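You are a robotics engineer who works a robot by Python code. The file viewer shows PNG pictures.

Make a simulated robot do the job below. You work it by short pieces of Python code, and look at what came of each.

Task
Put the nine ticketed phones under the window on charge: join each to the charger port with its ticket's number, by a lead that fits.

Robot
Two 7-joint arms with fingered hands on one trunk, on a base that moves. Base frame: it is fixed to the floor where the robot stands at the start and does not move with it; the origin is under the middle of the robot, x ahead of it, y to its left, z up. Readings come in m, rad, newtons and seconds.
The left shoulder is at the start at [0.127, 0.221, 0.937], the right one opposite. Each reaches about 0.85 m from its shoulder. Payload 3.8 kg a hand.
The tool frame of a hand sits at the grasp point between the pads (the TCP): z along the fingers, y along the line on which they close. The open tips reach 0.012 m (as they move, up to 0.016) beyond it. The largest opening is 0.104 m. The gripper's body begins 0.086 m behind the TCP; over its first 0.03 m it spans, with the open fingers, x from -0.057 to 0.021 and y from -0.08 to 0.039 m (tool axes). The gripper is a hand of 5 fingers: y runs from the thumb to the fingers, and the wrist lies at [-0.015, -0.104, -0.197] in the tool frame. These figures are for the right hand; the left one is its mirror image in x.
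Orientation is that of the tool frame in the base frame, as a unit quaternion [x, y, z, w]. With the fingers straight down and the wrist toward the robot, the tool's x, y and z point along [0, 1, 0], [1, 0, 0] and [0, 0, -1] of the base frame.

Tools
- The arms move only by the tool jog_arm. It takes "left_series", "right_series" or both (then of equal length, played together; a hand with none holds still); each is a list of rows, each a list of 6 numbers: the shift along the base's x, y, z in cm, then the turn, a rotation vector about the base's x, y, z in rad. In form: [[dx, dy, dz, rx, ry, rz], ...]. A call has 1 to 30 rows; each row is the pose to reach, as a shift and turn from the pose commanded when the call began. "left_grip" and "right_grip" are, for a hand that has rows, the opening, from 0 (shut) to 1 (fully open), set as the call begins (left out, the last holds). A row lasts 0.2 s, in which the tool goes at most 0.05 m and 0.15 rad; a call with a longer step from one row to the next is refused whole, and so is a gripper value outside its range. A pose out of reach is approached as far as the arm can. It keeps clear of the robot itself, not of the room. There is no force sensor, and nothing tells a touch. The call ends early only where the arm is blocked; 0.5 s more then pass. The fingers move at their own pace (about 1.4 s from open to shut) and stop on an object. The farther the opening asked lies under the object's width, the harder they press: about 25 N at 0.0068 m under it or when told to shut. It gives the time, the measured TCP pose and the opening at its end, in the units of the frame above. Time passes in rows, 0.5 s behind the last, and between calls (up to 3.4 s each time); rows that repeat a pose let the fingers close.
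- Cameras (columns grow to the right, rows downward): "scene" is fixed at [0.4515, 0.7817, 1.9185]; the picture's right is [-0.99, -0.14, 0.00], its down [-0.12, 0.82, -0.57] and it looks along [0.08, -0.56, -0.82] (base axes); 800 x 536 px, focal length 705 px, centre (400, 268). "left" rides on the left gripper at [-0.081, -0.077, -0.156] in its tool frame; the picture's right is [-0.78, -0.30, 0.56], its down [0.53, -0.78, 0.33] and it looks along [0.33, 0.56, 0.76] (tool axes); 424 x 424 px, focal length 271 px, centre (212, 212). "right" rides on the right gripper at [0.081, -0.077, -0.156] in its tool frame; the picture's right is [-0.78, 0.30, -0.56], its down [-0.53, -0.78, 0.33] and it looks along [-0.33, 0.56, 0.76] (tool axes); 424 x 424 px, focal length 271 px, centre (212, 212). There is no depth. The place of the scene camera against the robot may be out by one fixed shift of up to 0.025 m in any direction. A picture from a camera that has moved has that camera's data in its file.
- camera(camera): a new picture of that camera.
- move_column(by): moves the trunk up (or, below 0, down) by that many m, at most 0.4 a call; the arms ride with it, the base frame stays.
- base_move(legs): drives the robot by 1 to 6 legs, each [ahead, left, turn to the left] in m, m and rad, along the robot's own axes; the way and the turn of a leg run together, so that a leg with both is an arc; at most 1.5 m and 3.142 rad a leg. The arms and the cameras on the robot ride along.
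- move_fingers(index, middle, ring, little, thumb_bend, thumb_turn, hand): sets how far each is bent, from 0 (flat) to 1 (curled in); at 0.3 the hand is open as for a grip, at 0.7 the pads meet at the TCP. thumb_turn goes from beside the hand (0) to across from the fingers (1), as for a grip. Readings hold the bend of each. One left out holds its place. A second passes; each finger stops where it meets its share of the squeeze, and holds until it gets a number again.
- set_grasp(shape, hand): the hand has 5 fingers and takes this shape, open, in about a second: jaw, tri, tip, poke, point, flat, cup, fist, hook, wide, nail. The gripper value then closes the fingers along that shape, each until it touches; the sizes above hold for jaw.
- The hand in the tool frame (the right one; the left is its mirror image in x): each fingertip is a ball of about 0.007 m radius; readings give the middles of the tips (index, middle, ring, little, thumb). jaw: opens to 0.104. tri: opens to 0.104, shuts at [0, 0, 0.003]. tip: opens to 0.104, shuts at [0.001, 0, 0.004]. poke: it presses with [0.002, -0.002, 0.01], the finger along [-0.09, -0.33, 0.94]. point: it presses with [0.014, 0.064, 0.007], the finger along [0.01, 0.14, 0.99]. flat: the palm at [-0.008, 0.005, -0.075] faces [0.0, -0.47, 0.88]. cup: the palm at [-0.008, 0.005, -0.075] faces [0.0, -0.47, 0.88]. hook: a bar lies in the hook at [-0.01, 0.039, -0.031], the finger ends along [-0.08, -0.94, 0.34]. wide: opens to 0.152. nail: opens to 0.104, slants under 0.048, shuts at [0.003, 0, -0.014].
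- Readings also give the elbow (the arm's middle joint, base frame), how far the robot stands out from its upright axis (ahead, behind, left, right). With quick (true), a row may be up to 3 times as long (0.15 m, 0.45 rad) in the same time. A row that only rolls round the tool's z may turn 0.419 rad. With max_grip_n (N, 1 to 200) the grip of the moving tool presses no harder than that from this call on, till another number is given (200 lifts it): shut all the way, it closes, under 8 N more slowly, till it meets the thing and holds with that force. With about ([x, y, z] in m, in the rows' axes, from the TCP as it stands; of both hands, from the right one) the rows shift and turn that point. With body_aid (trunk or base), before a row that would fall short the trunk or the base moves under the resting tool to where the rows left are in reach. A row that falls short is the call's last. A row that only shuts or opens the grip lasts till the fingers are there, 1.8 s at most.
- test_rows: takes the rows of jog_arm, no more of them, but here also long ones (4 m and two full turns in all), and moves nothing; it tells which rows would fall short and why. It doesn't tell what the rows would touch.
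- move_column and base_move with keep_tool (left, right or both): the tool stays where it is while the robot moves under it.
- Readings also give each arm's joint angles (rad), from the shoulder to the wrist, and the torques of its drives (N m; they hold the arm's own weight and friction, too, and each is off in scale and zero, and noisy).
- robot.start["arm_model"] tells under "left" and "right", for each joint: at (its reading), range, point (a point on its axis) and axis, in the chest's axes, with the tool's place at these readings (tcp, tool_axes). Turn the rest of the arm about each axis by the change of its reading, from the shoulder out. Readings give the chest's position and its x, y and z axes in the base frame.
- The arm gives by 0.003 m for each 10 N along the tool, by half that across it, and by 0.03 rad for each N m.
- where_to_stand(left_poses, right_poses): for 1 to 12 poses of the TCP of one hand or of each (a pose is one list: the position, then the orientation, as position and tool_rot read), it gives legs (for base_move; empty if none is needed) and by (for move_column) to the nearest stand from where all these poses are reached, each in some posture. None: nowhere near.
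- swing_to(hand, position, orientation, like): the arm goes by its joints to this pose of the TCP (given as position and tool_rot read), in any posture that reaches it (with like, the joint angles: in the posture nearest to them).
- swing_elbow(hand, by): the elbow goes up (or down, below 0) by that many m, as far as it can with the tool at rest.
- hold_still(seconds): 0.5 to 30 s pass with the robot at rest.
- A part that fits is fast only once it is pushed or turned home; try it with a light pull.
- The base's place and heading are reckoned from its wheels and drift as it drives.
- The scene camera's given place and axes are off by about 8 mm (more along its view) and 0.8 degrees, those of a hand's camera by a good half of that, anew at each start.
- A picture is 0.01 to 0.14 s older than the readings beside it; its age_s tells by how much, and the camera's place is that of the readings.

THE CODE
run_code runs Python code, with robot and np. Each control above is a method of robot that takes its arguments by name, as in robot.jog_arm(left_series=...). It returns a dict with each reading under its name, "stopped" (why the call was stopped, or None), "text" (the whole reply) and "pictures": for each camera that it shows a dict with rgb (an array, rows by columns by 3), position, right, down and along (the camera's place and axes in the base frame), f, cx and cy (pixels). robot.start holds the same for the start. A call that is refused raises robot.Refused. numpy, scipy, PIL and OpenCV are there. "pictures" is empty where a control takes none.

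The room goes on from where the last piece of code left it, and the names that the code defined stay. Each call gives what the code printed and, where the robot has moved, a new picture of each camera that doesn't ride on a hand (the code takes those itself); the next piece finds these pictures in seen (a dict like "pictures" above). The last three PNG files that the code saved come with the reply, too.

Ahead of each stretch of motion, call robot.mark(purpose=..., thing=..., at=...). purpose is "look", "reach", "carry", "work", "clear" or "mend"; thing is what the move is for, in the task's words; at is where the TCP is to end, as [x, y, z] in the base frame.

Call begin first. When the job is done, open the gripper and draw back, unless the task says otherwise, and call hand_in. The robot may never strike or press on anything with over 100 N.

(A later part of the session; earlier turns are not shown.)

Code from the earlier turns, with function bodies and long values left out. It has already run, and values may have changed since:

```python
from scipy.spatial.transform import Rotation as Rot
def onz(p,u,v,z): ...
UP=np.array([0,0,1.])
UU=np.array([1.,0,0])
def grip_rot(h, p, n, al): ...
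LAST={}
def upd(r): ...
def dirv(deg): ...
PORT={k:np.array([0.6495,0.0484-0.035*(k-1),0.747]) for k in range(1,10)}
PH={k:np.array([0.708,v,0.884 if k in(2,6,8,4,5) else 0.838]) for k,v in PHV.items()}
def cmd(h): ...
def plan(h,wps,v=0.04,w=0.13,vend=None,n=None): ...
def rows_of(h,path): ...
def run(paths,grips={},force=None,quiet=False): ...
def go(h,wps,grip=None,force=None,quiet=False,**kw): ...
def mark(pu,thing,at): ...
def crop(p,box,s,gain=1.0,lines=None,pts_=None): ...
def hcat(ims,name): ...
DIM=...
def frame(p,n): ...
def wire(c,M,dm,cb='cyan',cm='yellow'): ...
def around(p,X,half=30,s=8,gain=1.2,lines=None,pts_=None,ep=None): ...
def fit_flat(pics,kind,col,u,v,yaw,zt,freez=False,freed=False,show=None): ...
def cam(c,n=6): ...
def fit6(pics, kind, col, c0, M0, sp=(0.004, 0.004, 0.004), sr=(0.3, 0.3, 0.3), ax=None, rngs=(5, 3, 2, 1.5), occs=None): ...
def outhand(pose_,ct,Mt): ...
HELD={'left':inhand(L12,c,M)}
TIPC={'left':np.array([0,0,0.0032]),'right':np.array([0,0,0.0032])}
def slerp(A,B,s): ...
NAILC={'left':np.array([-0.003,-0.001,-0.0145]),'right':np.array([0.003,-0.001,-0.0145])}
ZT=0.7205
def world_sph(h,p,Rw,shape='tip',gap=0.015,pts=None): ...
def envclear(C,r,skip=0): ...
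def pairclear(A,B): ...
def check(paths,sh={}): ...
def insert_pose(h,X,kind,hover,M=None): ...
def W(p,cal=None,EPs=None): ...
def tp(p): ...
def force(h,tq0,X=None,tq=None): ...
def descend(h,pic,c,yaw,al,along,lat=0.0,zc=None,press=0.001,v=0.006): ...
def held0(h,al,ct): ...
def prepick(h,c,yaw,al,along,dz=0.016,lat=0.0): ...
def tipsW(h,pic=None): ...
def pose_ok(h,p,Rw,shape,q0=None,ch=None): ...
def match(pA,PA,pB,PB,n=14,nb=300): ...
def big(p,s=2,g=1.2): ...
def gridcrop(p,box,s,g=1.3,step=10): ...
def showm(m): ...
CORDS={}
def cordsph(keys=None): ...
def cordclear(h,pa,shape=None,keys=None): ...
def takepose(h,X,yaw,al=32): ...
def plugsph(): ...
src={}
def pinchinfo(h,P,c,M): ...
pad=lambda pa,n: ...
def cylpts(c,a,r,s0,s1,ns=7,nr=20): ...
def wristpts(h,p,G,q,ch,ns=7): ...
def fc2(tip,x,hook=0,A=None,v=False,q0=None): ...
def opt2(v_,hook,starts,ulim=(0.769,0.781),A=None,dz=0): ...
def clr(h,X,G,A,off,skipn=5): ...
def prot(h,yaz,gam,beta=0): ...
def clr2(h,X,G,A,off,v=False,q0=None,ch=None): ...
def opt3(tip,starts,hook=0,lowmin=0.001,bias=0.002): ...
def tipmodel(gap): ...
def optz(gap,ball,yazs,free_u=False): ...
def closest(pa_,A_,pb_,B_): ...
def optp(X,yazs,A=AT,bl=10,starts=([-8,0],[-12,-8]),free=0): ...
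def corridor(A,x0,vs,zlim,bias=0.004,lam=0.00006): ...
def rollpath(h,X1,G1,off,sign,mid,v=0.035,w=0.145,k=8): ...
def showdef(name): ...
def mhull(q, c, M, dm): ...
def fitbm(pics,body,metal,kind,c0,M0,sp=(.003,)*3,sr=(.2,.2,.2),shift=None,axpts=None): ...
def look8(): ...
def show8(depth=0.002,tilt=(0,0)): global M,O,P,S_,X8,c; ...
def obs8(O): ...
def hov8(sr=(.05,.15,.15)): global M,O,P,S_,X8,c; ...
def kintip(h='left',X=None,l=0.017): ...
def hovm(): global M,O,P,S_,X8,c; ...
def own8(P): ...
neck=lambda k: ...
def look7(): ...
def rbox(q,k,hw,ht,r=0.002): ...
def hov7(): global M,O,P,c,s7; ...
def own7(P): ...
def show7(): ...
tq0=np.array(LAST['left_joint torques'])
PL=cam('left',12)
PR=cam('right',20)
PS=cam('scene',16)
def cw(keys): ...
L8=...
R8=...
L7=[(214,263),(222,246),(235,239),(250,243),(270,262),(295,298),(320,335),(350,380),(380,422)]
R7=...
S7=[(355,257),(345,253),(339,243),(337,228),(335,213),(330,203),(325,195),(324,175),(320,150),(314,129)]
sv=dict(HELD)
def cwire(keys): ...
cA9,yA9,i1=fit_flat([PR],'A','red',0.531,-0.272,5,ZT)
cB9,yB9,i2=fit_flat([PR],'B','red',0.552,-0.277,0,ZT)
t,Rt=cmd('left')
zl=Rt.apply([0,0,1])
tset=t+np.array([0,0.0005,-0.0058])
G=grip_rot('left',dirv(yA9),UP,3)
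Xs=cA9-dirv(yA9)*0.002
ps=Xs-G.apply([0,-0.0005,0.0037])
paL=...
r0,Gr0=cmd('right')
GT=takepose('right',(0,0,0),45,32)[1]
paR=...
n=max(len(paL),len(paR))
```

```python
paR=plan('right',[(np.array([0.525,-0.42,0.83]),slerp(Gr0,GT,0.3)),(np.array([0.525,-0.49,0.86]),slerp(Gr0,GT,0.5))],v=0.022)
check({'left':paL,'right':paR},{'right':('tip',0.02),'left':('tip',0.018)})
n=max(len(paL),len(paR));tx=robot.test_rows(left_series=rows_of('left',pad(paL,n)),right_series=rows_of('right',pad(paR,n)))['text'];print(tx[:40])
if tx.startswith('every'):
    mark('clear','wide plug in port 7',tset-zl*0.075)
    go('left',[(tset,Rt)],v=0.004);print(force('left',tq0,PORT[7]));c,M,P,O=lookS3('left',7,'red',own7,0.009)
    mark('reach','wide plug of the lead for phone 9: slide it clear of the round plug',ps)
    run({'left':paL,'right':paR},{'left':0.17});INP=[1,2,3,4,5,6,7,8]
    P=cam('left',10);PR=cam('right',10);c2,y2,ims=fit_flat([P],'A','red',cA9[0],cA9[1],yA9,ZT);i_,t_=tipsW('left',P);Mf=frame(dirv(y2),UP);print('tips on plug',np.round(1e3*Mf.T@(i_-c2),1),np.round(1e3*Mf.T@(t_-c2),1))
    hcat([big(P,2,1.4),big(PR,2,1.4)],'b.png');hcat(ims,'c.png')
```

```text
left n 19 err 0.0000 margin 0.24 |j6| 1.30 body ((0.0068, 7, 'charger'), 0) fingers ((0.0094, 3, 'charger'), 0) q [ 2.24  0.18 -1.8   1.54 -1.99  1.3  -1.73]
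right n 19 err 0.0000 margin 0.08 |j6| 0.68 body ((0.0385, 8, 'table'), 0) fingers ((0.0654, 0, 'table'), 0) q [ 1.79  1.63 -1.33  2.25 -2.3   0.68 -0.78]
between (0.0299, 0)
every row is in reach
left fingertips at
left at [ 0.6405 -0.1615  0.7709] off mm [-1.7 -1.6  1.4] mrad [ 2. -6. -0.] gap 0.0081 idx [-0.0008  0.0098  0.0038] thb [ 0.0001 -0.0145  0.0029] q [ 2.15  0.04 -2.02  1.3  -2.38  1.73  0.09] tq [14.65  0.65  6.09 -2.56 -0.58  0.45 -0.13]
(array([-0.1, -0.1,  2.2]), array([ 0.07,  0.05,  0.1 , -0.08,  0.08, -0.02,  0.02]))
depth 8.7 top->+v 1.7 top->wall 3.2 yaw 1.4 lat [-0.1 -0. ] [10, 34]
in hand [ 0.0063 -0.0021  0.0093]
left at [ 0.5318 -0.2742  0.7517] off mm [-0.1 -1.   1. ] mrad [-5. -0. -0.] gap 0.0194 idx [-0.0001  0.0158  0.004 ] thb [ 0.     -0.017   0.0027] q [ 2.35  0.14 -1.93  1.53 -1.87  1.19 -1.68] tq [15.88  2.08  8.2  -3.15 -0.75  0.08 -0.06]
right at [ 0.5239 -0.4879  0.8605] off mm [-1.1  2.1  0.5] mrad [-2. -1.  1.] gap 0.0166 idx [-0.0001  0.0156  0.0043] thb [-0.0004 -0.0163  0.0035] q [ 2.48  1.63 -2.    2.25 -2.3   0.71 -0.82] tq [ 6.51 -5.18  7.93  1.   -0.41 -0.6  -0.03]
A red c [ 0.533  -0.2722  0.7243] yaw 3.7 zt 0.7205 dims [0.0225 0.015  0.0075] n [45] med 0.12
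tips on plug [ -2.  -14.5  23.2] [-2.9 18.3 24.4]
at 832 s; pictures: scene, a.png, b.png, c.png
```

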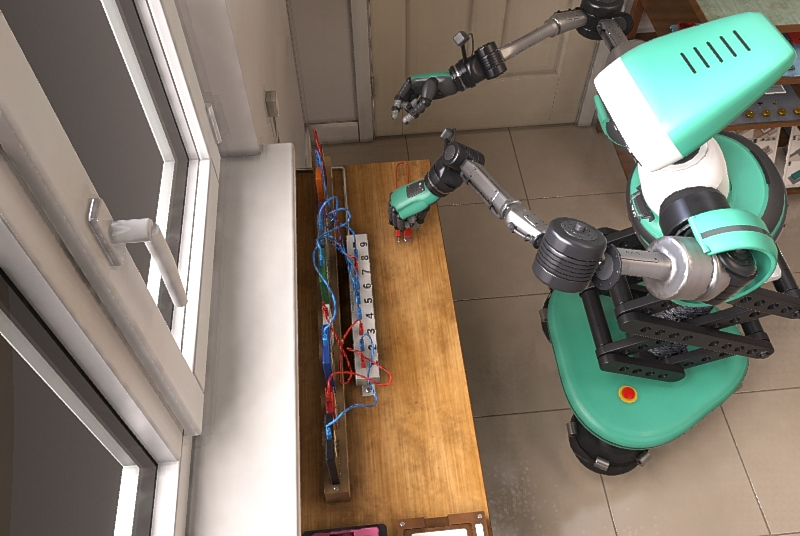

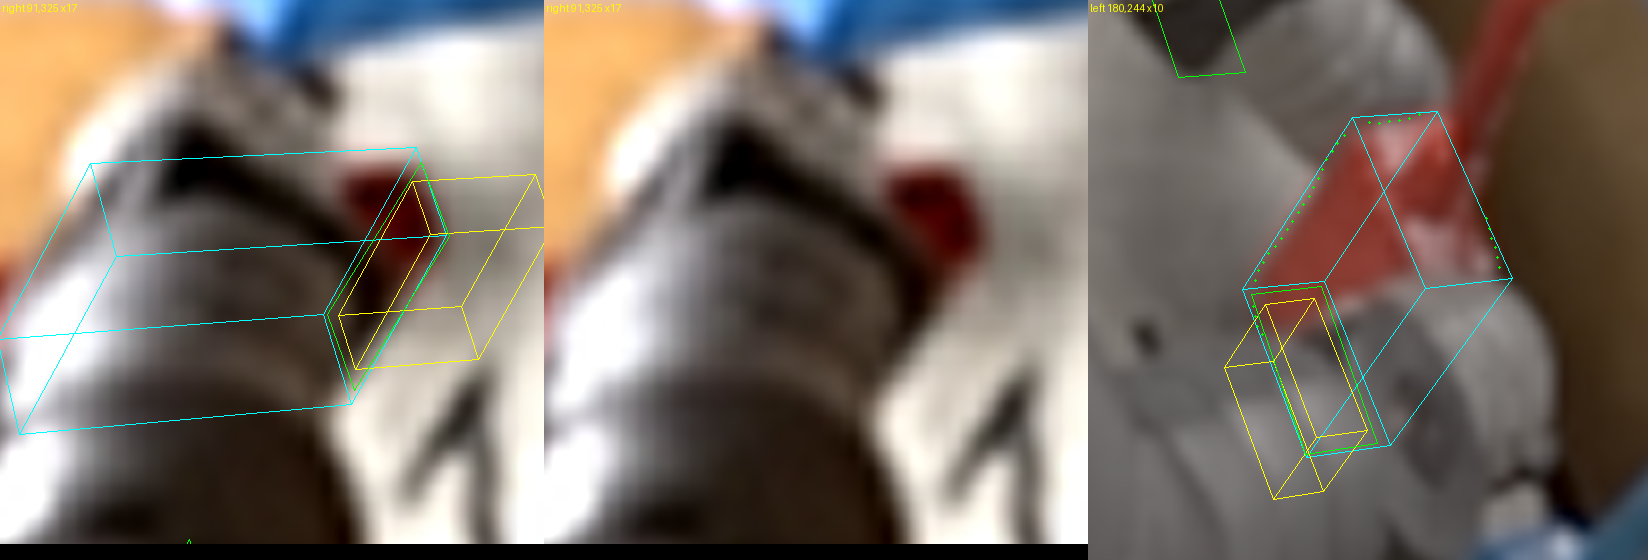

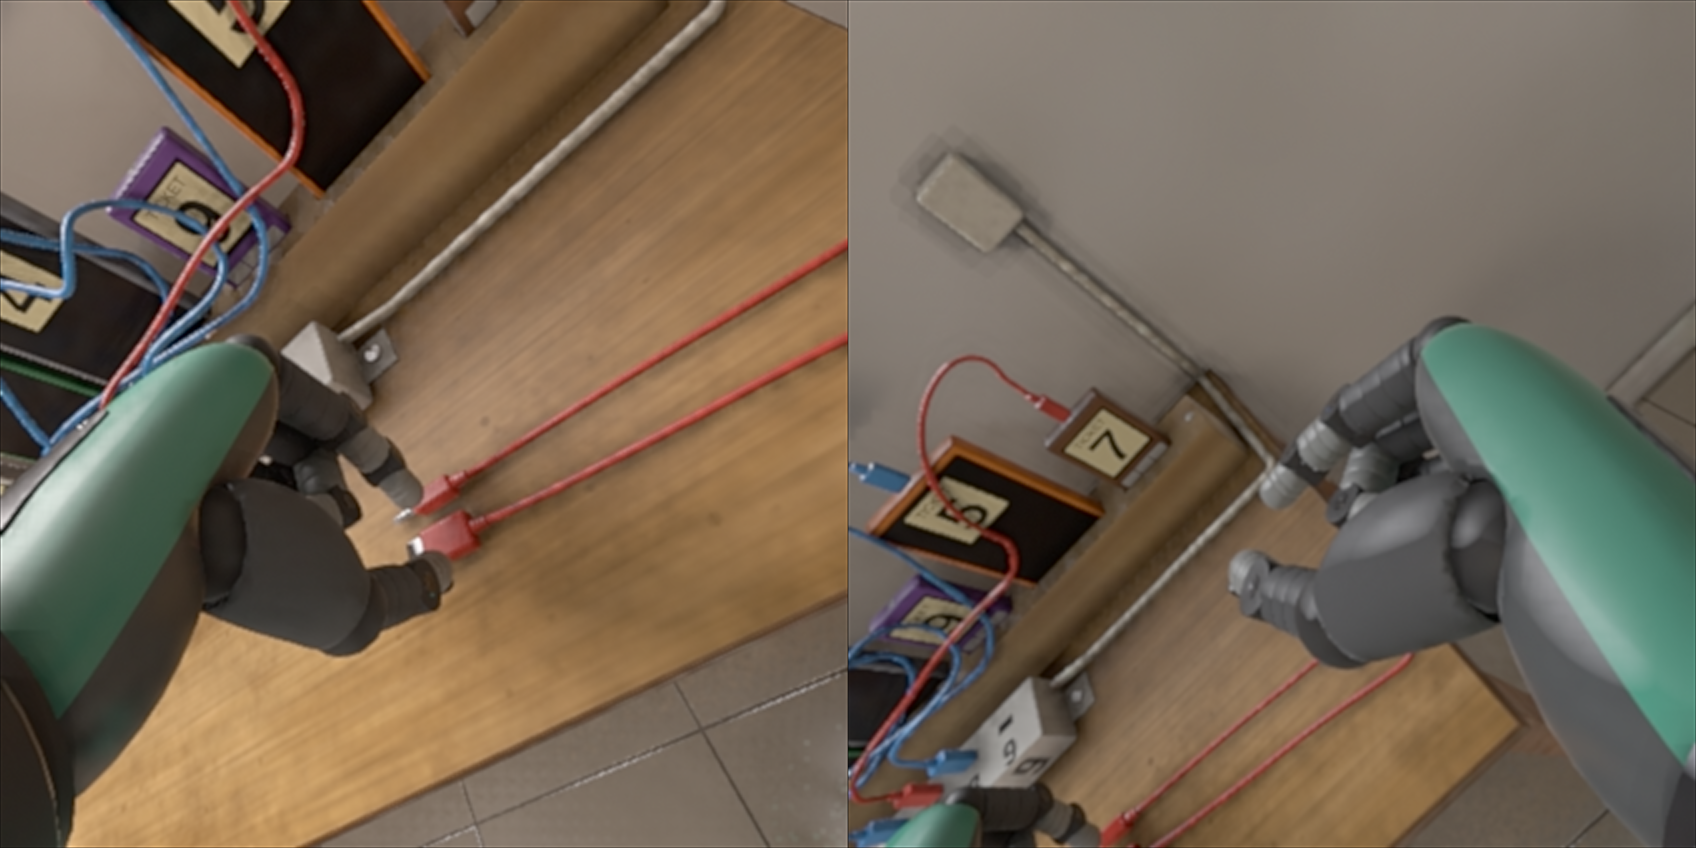

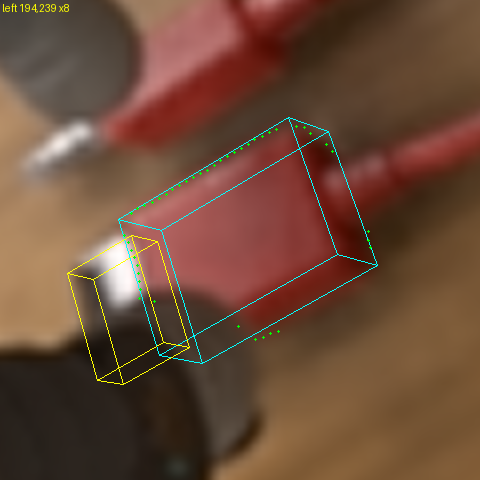

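```python
t,G=cmd('left');t1=t+np.array([0.0015,0.0,-0.0160]);tq=np.array(LAST['left_joint torques'])
mark('work','slide the wide plug of the lead for phone 9 clear of the round plug',t1-UU*0.027)
pa=plan('left',[(t1,G)],v=0.007,vend=0.004)
pa+=[(t1-UU*x,G) for x in(0.003,0.009,0.016,0.023,0.028)]
run({'left':pa},{'left':0.08});print(force('left',tq)[0])
P=cam('left',10);hcat([big(P,2,1.4)],'a.png')
```

```text
left at [ 0.5043 -0.2749  0.7361] off mm [-1.1 -1.7  1.4] mrad [-4.  1. -0.] gap 0.0087 idx [-0.0012  0.0109  0.0041] thb [-0.0007 -0.0122  0.0028] q [ 2.4   0.14 -1.96  1.65 -1.88  1.2  -1.58] tq [14.58  2.43  8.02 -3.34 -0.81  0.09 -0.05]
[-1.1  0.3  1.6]
at 835 s; pictures: scene, a.png
```

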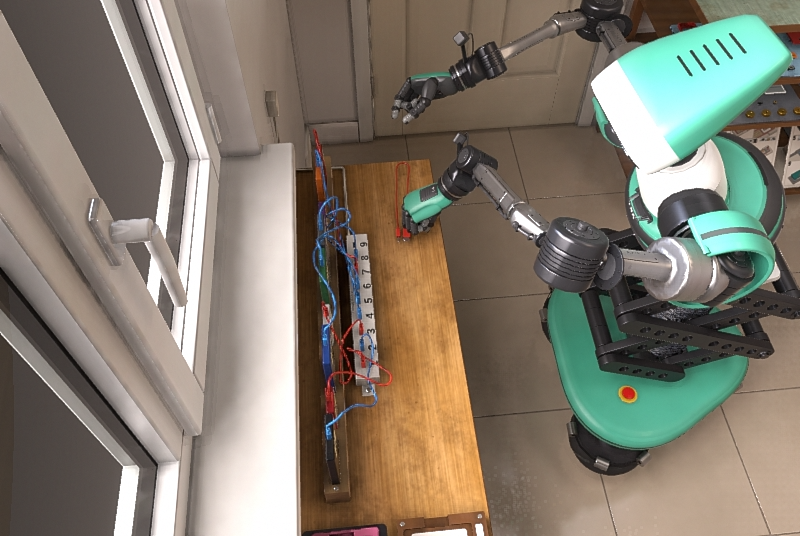

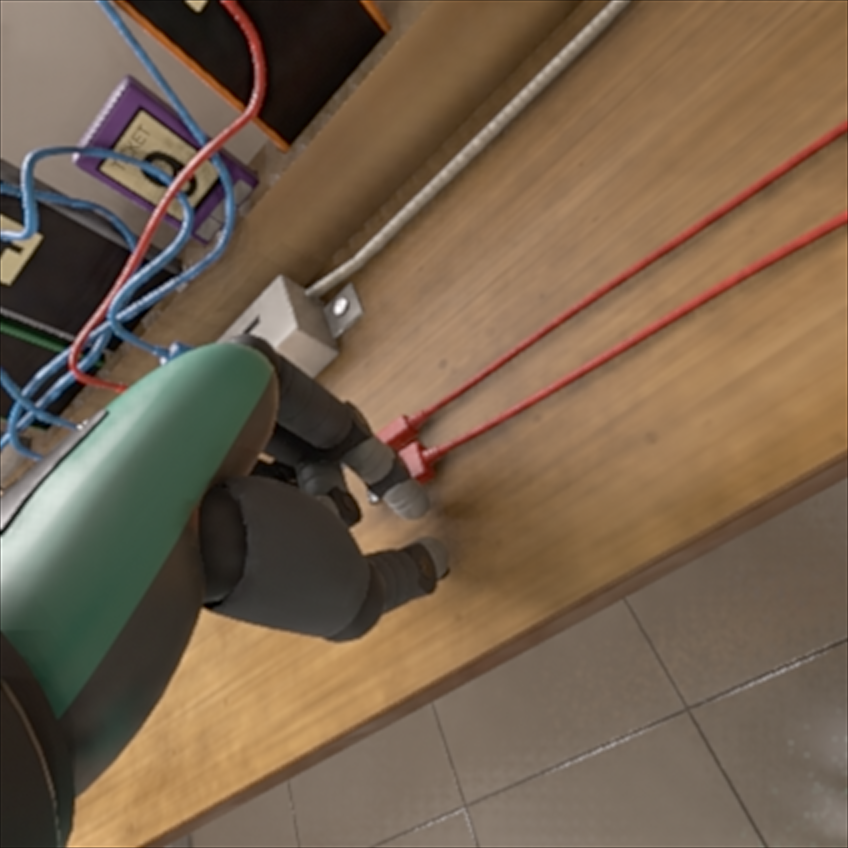

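```python
S_=cam('scene',12);P=cam('left',12)
c2,y2,ims=fit_flat([P],'A','red',0.533,-0.272,2,ZT);c3,y3,i3=fit_flat([P],'B','red',0.552,-0.274,5,ZT)
print(tipsW('left',P));print(onz(W(P),214,228,ZT+0.004),onz(W(P),207,211,ZT+0.004))
hcat(ims+i3,'a.png');hcat([gridcrop(S_,(385,210,425,255),14,1.3,5),gridcrop(P,(170,195,240,275),8,1.5,10)],'b.png')
```

```text
A red c [ 0.5329 -0.2745  0.7243] yaw 6.6 zt 0.7205 dims [0.0225 0.015  0.0075] n [18] med 0.28
B red c [ 0.5515 -0.2802  0.7245] yaw 10.1 zt 0.7205 dims [0.0205 0.008  0.008 ] n [30] med 0.16
(array([ 0.5146, -0.2766,  0.7321]), array([ 0.4915, -0.2753,  0.7335]))
[ 0.5324 -0.2861  0.7245] [ 0.5504 -0.2862  0.7245]
at 835 s; pictures: a.png, b.png
```

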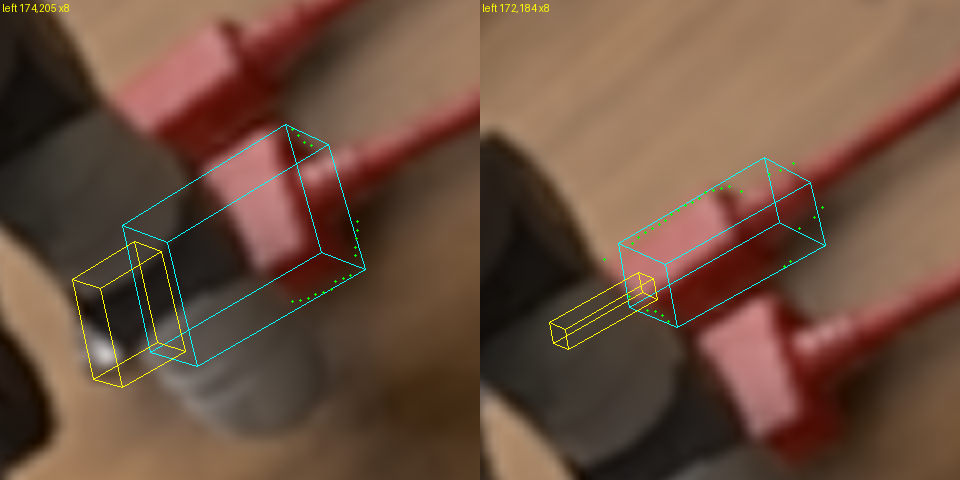

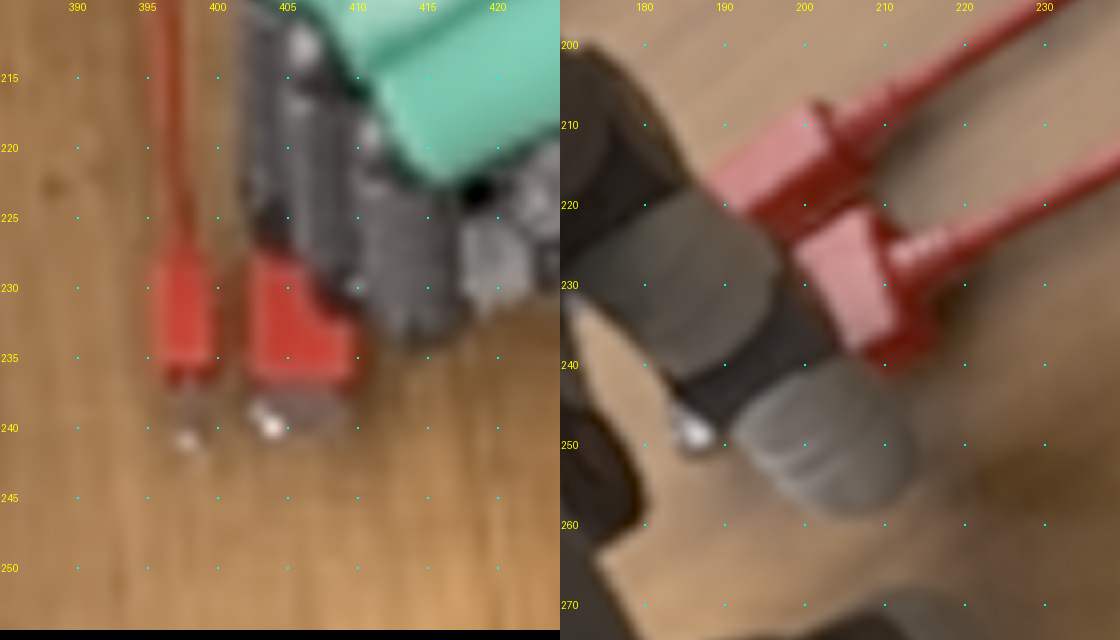

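```python
t,G=cmd('left');i_,t_=tipsW('left',P)
tgt=np.array([0.5418,-0.2928,ZT+0.0080]);t2=t+(tgt-i_)+np.array([-0.0005,0,-0.0003])
C_,r_=world_sph('left',t2,G,'tip',0.009);print(np.round(np.c_[C_,C_[:,2]-r_-ZT][:8],4))
pa=plan('left',[(t+np.array([0.002,-0.011,0.006]),G),(t2+np.array([-0.002,0,0.011]),G),(t2+UP*0.005,G),(t2,G)],v=0.009,vend=0.003)
tq=np.array(LAST['left_joint torques'])
mark('mend','wide plug of the lead for phone 9: finger down behind it, to slide it clear',t2)
run({'left':pa});print(force('left',tq)[0])
P=cam('left',10);print(tipsW('left',P));hcat([gridcrop(P,(150,205,260,305),8,1.5,10)],'a.png')
```

```text
[[ 0.5437 -0.2896  0.7268 -0.0007]
 [ 0.5546 -0.2929  0.7426  0.0141]
 [ 0.5614 -0.2962  0.7635  0.034 ]
 [ 0.5207 -0.2889  0.7278 -0.0002]
 [ 0.5126 -0.2899  0.7537  0.0237]
 [ 0.5537 -0.302   0.8022  0.0707]
 [ 0.5525 -0.2803  0.7533  0.0238]
 [ 0.5501 -0.2634  0.7572  0.0277]]
left at [ 0.5312 -0.29    0.7322] off mm [-1.  -0.6  1.4] mrad [-7.  1. -0.] gap 0.0088 idx [-0.0012  0.0109  0.0041] thb [-0.0007 -0.0122  0.0028] q [ 2.35  0.08 -1.96  1.49 -1.87  1.17 -1.66] tq [13.53  1.25  6.81 -3.8  -0.74 -0.12  0.03]
[-2.5  1.5  3.9]
(array([ 0.542 , -0.2913,  0.7281]), array([ 0.5189, -0.2901,  0.7294]))
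at 837 s; pictures: scene, a.png
```

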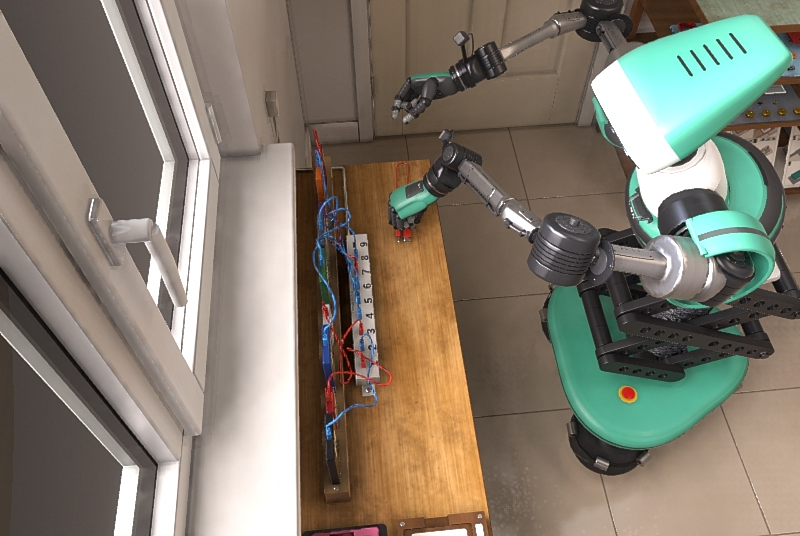

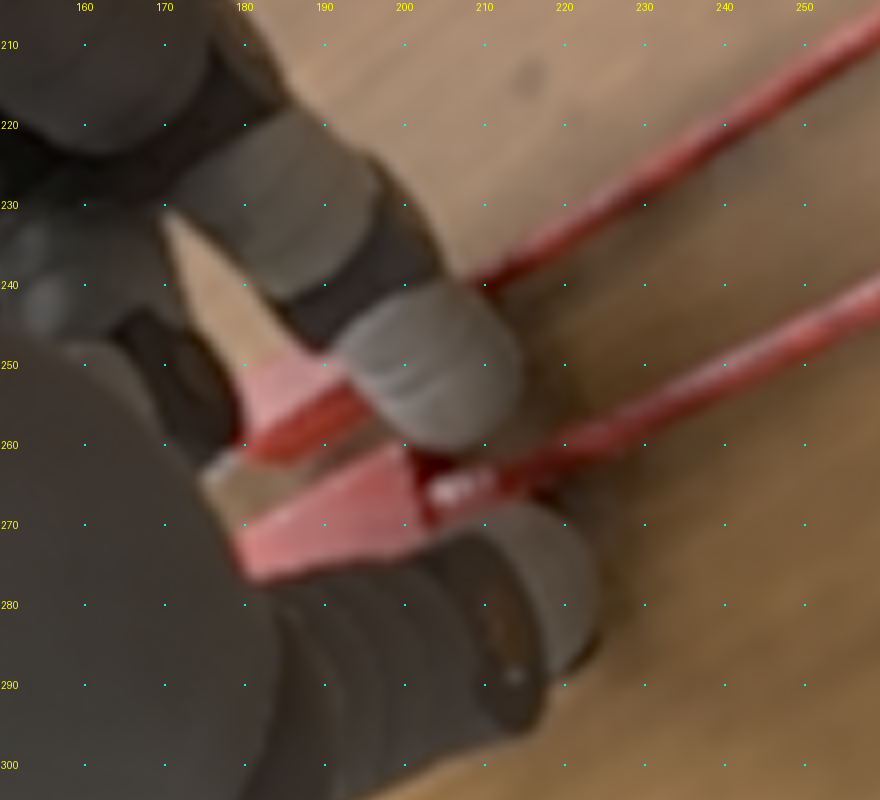

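```python
t,G=cmd('left');t3=t+np.array([-0.029,0.014,0.0002])
mark('work','slide the wide plug of the lead for phone 9 clear of the round plug',t3)
run({'left':plan('left',[(t+np.array([-0.010,0.001,0]),G),(t3,G)],v=0.007,vend=0.004)});print(force('left',tq)[0])
P=cam('left',10);S_=cam('scene',10);print(tipsW('left',P));hcat([gridcrop(P,(150,205,260,305),8,1.5,10),gridcrop(S_,(385,205,430,260),14,1.3,5)],'a.png')
```

```text
left at [ 0.5026 -0.2775  0.7326] off mm [-0.6 -2.   1.6] mrad [-4.  1. -0.] gap 0.0097 idx [-0.0012  0.0106  0.0035] thb [-0.0007 -0.0122  0.0028] q [ 2.39  0.14 -1.96  1.64 -1.89  1.2  -1.57] tq [13.84  1.41  7.27 -3.5  -0.69  0.18 -0.08]
[-0.6  0.1  2.1]
(array([ 0.5135, -0.2792,  0.7291]), array([ 0.4907, -0.278 ,  0.7299]))
at 839 s; pictures: scene, a.png
```

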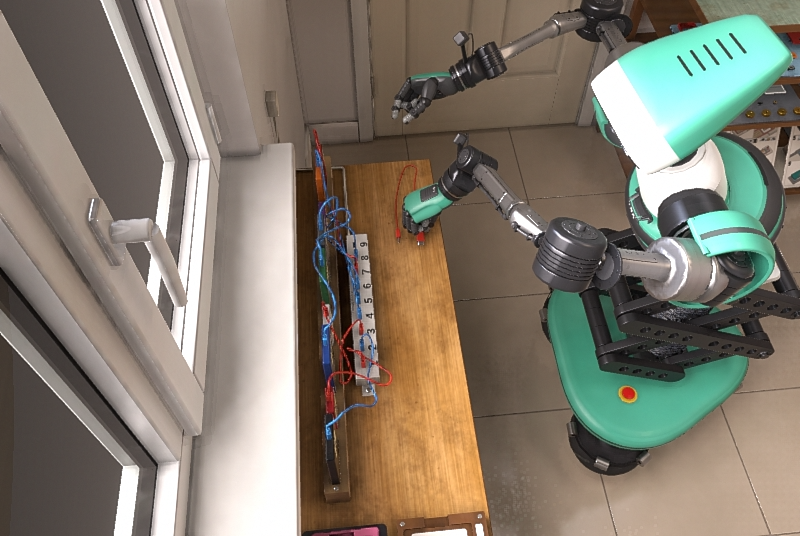

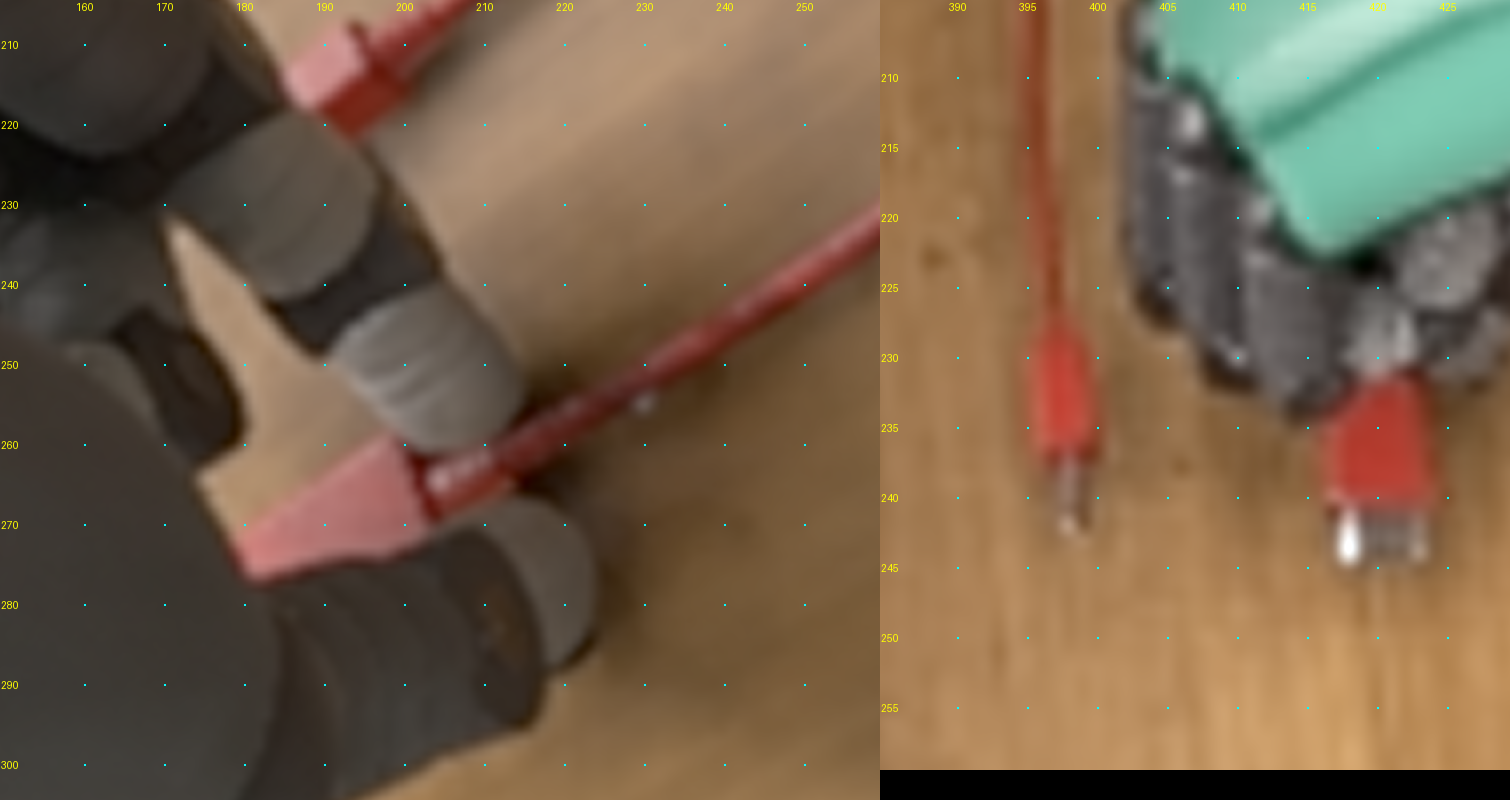

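```python
rr=onz(W(P),204,264.5,ZT+0.004);r2=onz(W(P),240,245,ZT+0.003);print(rr,r2)
yA=7;cA=rr+dirv(yA)*0.012;cA[2]=ZT+0.0038
t,Rt=cmd('left');tp_,Gp=prepick('left',cA,yA,5,0.005,dz=0.016,lat=0.0)
pm=np.array([tp_[0],tp_[1]-0.002,0.750])
paL=plan('left',[(t+UP*0.011+np.array([0,0.002,0]),Rt),(pm,Gp)],v=0.012,vend=0.008)
check({'left':paL},{'left':('tip',0.01)});check({'left':[(pm,Gp)]},{'left':('nail',0.104)});print(tp_)
mark('reach','wide plug of the lead for phone 9',tp_-UP*0.016)
run({'left':paL})
upd(robot.set_grasp(shape='nail',hand='left'))
run({'left':[(pm,Gp)]+plan('left',[(tp_,Gp)],v=0.005)},{'left':0.24})
Lp=cam('left',10)
cA,yA,ims=fit_flat([Lp],'A','red',cA[0],cA[1],yA,ZT);i_,t_=tipsW('left',Lp);Mf=frame(dirv(yA),UP);print('tips on plug',np.round(1e3*Mf.T@(i_-cA),1),np.round(1e3*Mf.T@(t_-cA),1))
hcat([big(Lp,2,1.4)]+ims,'a.png')
for k in sorted(src):
    if "descend('left'" in src[k] and "'A'" in src[k]: print(k,src[k][:400])
```

```text
[ 0.5077 -0.2705  0.7245] [ 0.5043 -0.3041  0.7235]
left n 5 err 0.0000 margin 0.56 |j6| 1.24 body ((0.0288, 6, 'table'), 0) fingers ((0.0043, 0, 'table'), 0) q [ 2.29  0.27 -1.81  1.69 -1.98  1.29 -1.77]
between (0.1018, 0)
left n 1 err 0.0000 margin 0.59 |j6| 1.21 body ((0.0434, 6, 'table'), 0) fingers ((0.0185, 0, 'table'), 0) q [ 2.38  0.24 -1.92  1.69 -1.91  1.21 -1.73]
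between (0.1268, 0)
[ 0.5113 -0.2496  0.7303]
left at [ 0.5108 -0.2528  0.7494] off mm [-0.5 -1.2 -0.6] mrad [-1. -0.  3.] gap 0.0077 idx [-0.0011  0.0116  0.0038] thb [-0.0007 -0.0122  0.0028] q [ 2.42  0.22 -1.96  1.69 -1.87  1.17 -1.71] tq [15.1   1.83  8.05 -3.1  -0.82  0.12  0.09]
left at [ 0.512  -0.2516  0.7317] off mm [ 0.7 -2.1  1.4] mrad [-1. -0.  3.] gap 0.0245 idx [-0.0032  0.0203 -0.0135] thb [-0.003  -0.0196 -0.0143] q [ 2.39  0.22 -1.98  1.69 -1.91  1.15 -1.68] tq [14.31  0.95  7.79 -3.54 -0.94 -0.03  0.03]
A red c [ 0.5072 -0.2605  0.7243] yaw -4.1 zt 0.7205 dims [0.0225 0.015  0.0075] n [61] med 0.25
tips on plug [ -0.2 -24.6  20.3] [ 7.5 14.5 21.1]
94 
t,G,tq=descend('left',Lp,cA,5.5,3,0.009,press=0.0015)
Lq=cam('left');c2,y2,_=fit_flat([Lq],'A','blue',cA[0],cA[1],yA,tp(Lq)[0][2]+0.0072);print(inhand(Lq,c2,frame(dirv(y2),UP))[0])
crop(Lq,(160,210,260,310),7,1.4,wire(c2,frame(dirv(y2),UP),DIM['A']),toolgrid(Lq)).save('a.png')

376 t,G,tq=descend('left',Lp,cA,6,3,0.0075,press=0.0015)
Lq=cam('left',6);c2,y2,_=fit_flat([Lq],'A','blue',cA[0],cA[1],yA,ZT);print(inhand(Lq,c2,frame(dirv(y2),UP))[0],tipsW('left',Lq))
hcat([crop(Lq,(160,210,260,310),7,1.4,wire(c2,frame(dirv(y2),UP),DIM['A']),toolgrid(Lq))],'a.png')
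at 845 s; pictures: scene, a.png
```

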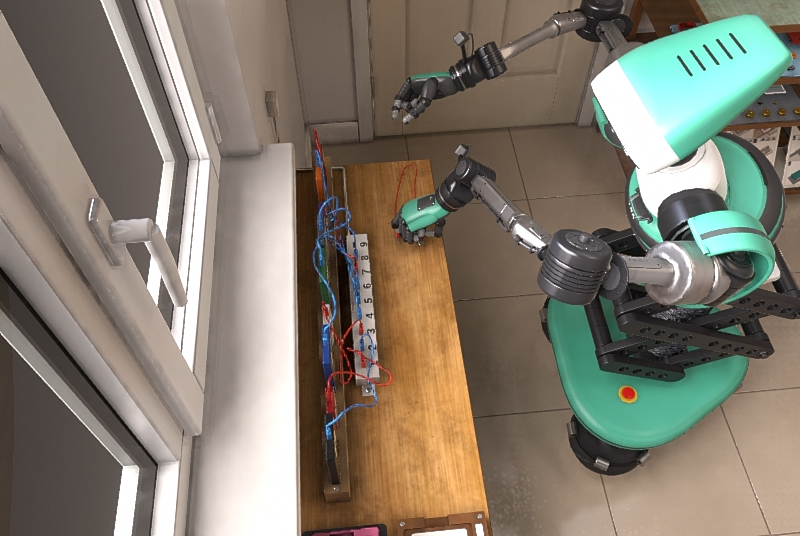

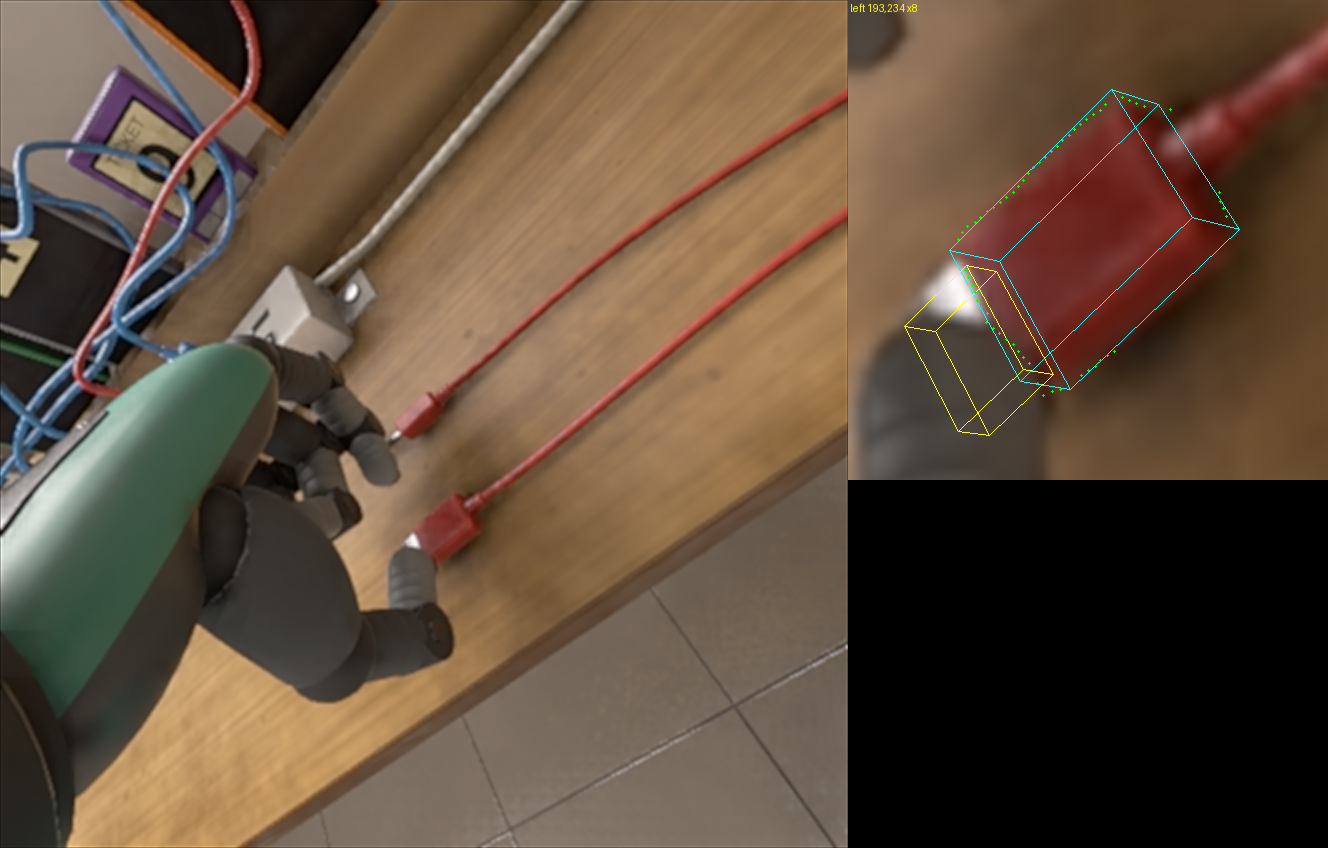

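```python
for k in range(375,384):
    print('-----',k); print(src[k][:900])
print(NAILC,TIPC)
```

```text
----- 375
cA,yA,im=fit_flat([PL],'A','blue',0.525,0.262,5,ZT)
upd(robot.set_grasp(shape='nail',hand='left'))
t,G=prepick('left',cA,yA,3,0.009)
pa=plan('left',[(t+UP*0.004,G),(t,G)],v=0.006,n=5);check({'left':pa[-2:]+[(t-UP*0.016,G)]},{'left':('nail',0.025)})
mark('reach','charger plug of the lead for phone 5',t-UP*0.016)
run({'left':pa},{'left':0.24})
Lp=cam('left',8);cA,yA,i1=fit_flat([Lp],'A','blue',cA[0],cA[1],yA,ZT)
i_,t_=tipsW('left',Lp);dn=lambda X:np.array([X[0],X[1],0.728])
hcat([crop(Lp,(150,170,300,320),5,1.4,wire(cA,frame(dirv(yA),UP),DIM['A'])+[(i_,dn(i_),'red'),(t_,dn(t_),'red'),(dn(i_),dn(t_),'red')])],'a.png')
----- 376
t,G,tq=descend('left',Lp,cA,6,3,0.0075,press=0.0015)
Lq=cam('left',6);c2,y2,_=fit_flat([Lq],'A','blue',cA[0],cA[1],yA,ZT);print(inhand(Lq,c2,frame(dirv(y2),UP))[0],tipsW('left',Lq))
hcat([crop(Lq,(160,210,260,310),7,1.4,wire(c2,frame(dirv(y2),UP),DIM['A']),toolgrid(Lq))],'a.png')
----- 377
t=t+np.array([-0.0018,-0.003,0])
run({'left':[(t,G)]*5},{'left':0.0},force=5)
mark('carry','blue lead for phone 5, up off the table',[0.53,0.3,0.78])
go('left',[(t+UP*0.03,G)],v=0.008)
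Lp=cam('left',8)
c,M,E,x=fit6([Lp],'A','blue',*outhand(tp(Lp),*held0('left',3,(-0.0105,-0.0005,-0.0118))),sp=(.004,.0007,.003),sr=(.08,.2,.06));print(x,*inhand(Lp,c,M))
hcat([around(Lp,c,40,8,1.4,wire(c,M,DIM['A']),toolgrid(Lp),E[0])],'a.png')
----- 378
PS=cam('scene',16);PR=cam('right',8)
Xx=onz(W(PS),400,286,0.725);print(Xx)
hcat([enh2(PS,Xx,22,18,sharp=0.7),big(PR,2,1.4)],'a.png')
for yaw,pit,ro in[(10,0,0),(25,0,0),(25,25,0),(35,30,0),(25,25,-15),(25,25,15)]:
    for X in[(0.52,0.38,0.80),(0.50,0.44,0.82)]:
        q,e,mg,sp=pose_ok('left',np.array(X),gy(yaw,pit,ro),('nail',0.012));print(yaw,pit,ro,X,'e %.3f m %.2f'%(e,mg),np.round(q,2),envclear(*sp))
----- 379
for yaw,pit in[(0,70),(-20,70),(-40,70),(-20,85),(-40,85)]:
    for X in[(0.53,0.13,1.01),(0.54,-0.07,1.19)]:
        q,e,mg=bestik('left',np.array(X),gy(yaw,pit),chT());print(yaw,pit,X,'e %.3f m %.2f'%(e,mg),np.round(q,2))
t,G=cmd('left')
paL=plan('left',[((0.53,0.25,0.83),gy(0,25)),((0.53,0.14,1.0),gy(-10,65))],v=0.035,vend=0.015);check({'left':paL})
----- 380
print(np.round(AM['left']['lim'],2))
for X in[(0.54,-0.05,1.18),(0.50,-0.05,1.18)]:
  print(X)
  for az in(-110,-90,-70,-50):
    row=[]
    for dn in(0,20):
      for ro in(0,30,60,90,-60,-90):
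        q,e,mg,pts=ik('left',np.array(X),hrot(az,dn,ro),chT(),[2.2,0.8,-1.45,1.8,-1.74,0.92,-1.33],60,0.3)
        row.append('%d/%d:%s'%(dn,ro,'%.2f(%.1f,%.1f,%.1f)'%(mg,q[4],q[5],q[6]) if e<1e-3 else 'X'))
    print(az,' '.join(row))
print(hrot(-90,0,60).as_matrix())
----- 381
GH=hrot(-65,15,55);t,G=cmd('left')
wp=[((0.53,0.235,0.80),gy(12,15,12)),((0.545,0.14,0.91),hrot(-55,40,35)),((0.575,0.01,1.03),GH),((0.585,-0.04,1.07),GH)]
paL=plan('left',wp,v=0.04,vend=0.015);check({'left':paL});cordclear('left',paL)
check({'left':paL+[(np.array([0.585,-0.045,1.07+0.02*i]),GH) for i in range(7)]})
print(np.degrees((gy(12,15,12)*G.inv()).as_rotvec()),gy(12,15,12).apply([0,0,1]))
----- 382
for GH,Gm in[(hrot(-55,22,50),hrot(-45,50,25)),(hrot(-50,20,55),hrot(-40,50,30)),(hrot(-55,18,45),hrot(-45,45,20))]:
    wp=[((0.53,0.235,0.80),gy(12,15,8)),((0.545,0.14,0.91),Gm),((0.575,0.01,1.02),slerp(Gm,GH,0.8)),((0.585,-0.04,1.07),GH)]
    paL=plan('left',wp,v=0.04,vend=0.015)
    check({'left':paL+[(np.array([0.585,-0.045,1.07+0.02*i]),GH) for i in range(7)]});print(GH.as_matrix().T.round(2))
----- 383
GH,Gm=hrot(-55,22,50),hrot(-45,50,25)
wp=[((0.53,0.235,0.80),gy(12,15,8)),((0.545,0.14,0.91),Gm),((0.575,0.01,1.02),slerp(Gm,GH,0.8)),((0.585,-0.04,1.06),GH)]
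paL=plan('left',wp,v=0.035,vend=0.015)
mark('carry','blue lead for phone 5, lifted so its phone plug hangs',(0.585,-0.045,1.17))
run({'left':paL},{'left':0},force=9)
PL=cam('left',6);PS=cam('scene',12)
hcat([big(PL,2,1.4),crop(PS,(340,150,470,360),4,1.3)],'a.png')
{'left': array([-0.003 , -0.001 , -0.0145]), 'right': array([ 0.003 , -0.001 , -0.0145])} {'left': array([0.    , 0.    , 0.0032]), 'right': array([0.    , 0.    , 0.0032])}
at 845 s; pictures: none, as the robot has not moved
```

```python
t,G,tq=descend('left',Lp,cA,-4.5,5,0.003,lat=0.0,press=0.0015)
Lq=cam('left',6);c2,y2,ims=fit_flat([Lq],'A','red',cA[0],cA[1],yA,ZT);i_,t_=tipsW('left',Lq);Mf=frame(dirv(y2),UP);print('tips on plug',np.round(1e3*Mf.T@(i_-c2),1),np.round(1e3*Mf.T@(t_-c2),1))
hcat([crop(Lq,(160,210,260,310),7,1.4,wire(c2,frame(dirv(y2),UP),DIM['A']))],'a.png')
```

```text
left at [ 0.506  -0.2517  0.7135] off mm [-0.9 -1.1  0.6] mrad [-4. -2. -3.] gap 0.0252 idx [-0.0032  0.0203 -0.0135] thb [-0.0018 -0.0194 -0.0155] q [ 2.37  0.15 -2.    1.66 -1.91  1.26 -1.49] tq [13.34  0.69  7.08 -3.39 -0.59 -0.02 -0.04]
force [ 0.3 -0.3  2. ]
A red c [ 0.5065 -0.2613  0.7243] yaw 0.3 zt 0.7205 dims [0.0225 0.015  0.0075] n [33] med 0.24
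tips on plug [  6.6 -20.    2.4] [ 4.6 19.7  4.5]
at 846 s; pictures: scene, a.png
```

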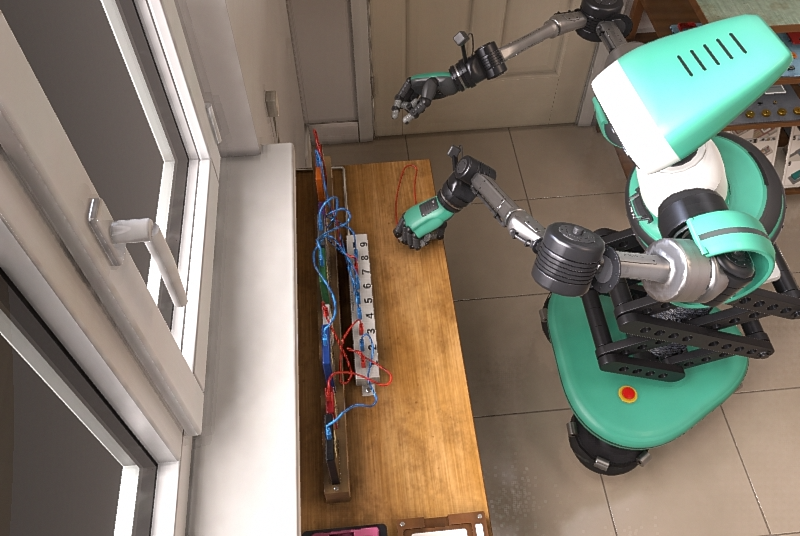

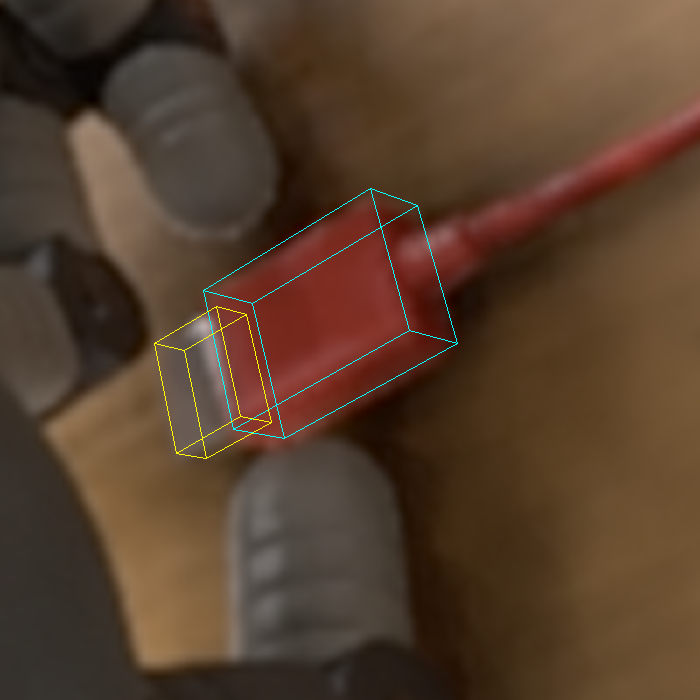

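```python
t=t+np.array([-0.0003,-0.001,0])
run({'left':[(t,G)]*5},{'left':0.0},force=5)
mark('carry','wide plug of the lead for phone 9, up until the round plug hangs free',[0.52,-0.19,1.2])
run({'left':[(t+UP*0.008*(i+1),G) for i in range(4)]})
Lp=cam('left',10)
c,M,E,x=fit6([Lp],'A','red',*outhand(tp(Lp),*held0('left',5,(-0.007,-0.0005,-0.0118))),sp=(.004,.0007,.003),sr=(.08,.2,.06));pinchinfo('left',Lp,c,M)
hcat([big(Lp,2,1.4),around(Lp,c,40,10,1.4,wire(c,M,DIM['A']),None,E[0])],'a.png')
print(src[685][700:]);print(src[690][:800]);print(src[691][:800])
```

```text
left at [ 0.5041 -0.2525  0.7135] off mm [-2.4 -0.9  0.6] mrad [-6. -0. -4.] gap 0.0132 idx [-0.003   0.0118 -0.0141] thb [-0.003  -0.0143 -0.0151] q [ 2.37  0.14 -2.    1.65 -1.91  1.26 -1.48] tq [13.6   1.37  7.2  -3.27 -0.59  0.22 -0.05]
left at [ 0.5061 -0.2525  0.7448] off mm [-0.4 -1.  -0.1] mrad [-7.  1. -2.] gap 0.0117 idx [-0.003   0.0131 -0.0133] thb [-0.003  -0.0143 -0.0151] q [ 2.41  0.15 -1.97  1.65 -1.85  1.28 -1.53] tq [14.83  1.49  7.67 -3.84 -0.79  0.2  -0.02]
c [ 0.5067 -0.2602  0.7553] axis [-0.0602  0.9982  0.0045] in hand [-0.0069 -0.0001 -0.0107] alpha 4.4 pinch (along,width,thick) [3.7 0.8 3.7] y [ 0.016 -0.997  0.081]
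'left',pad(paL,n)),right_series=rows_of('right',pad(paR,n)))['text'];print(tx[:100],len(paL),len(paR))
c0_,M0_=res[1][0],res[1][1];t,G0=cmd('right');pin=t+G0.apply(NAILC['right']);TCN=NAILC['right']
for psi in(-45,-55,-65):
    dR=Rot.from_euler('z',psi,degrees=True);cN=np.array([0.572,-0.15,0.852]);pinN=cN-dR.apply(c0_-pin);GR=dR*G0
    q,e,m,sp=pose_ok('right',pinN-GR.apply(TCN),GR,('nail',0.008));o=[]
    GL=takepose('left',cN,43+psi)[1]
    for b in(0,0.05):
        ql,el,ml,_=pose_ok('left',cN-GL.apply([0,0,b]),GL,('tip',0.03));o.append('e%.3f m%.2f j6 %.2f'%(el,ml,ql[5]))
    print(psi,np.round(pinN,3),'e%.3f m%.2f'%(e,m),np.round(q,2),*o)
psi=-50;cN=np.array([0.569,-0.15,0.852]);paR=[]
for s in np.linspace(0,1,12)[1:]:
    s_=s*s*(3-2*s);dR=Rot.from_euler('z',psi*s_,degrees=True);GR=dR*G0;paR.append((c0_+(cN-c0_)*s_-dR.apply(c0_-pin)-GR.apply(TCN),GR))
GL=takepose('left',cN,-7)[1];zl=GL.apply([0,0,1]);pL=cN+UP*0.005-zl*0.058
paL=plan('left',[(pL,GL)],v=0.006,w=0.04)
check({'left':paL,'right':paR},{'right':('nail',0.008),'left':('tip',0.03)})
n=max(len(paL),len(paR));tx=robot.test_rows(left_series=rows_of('left',pad(paL,n)),right_series=rows_of('right',pad(paR,n)))['text'];print(tx[:100],len(paL))
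if tx.startswith('every'):
    mark('reach','wide plug of the lead for phone 7',cN);run({'left':paL,'right':paR})
at 849 s; pictures: scene, a.png
```

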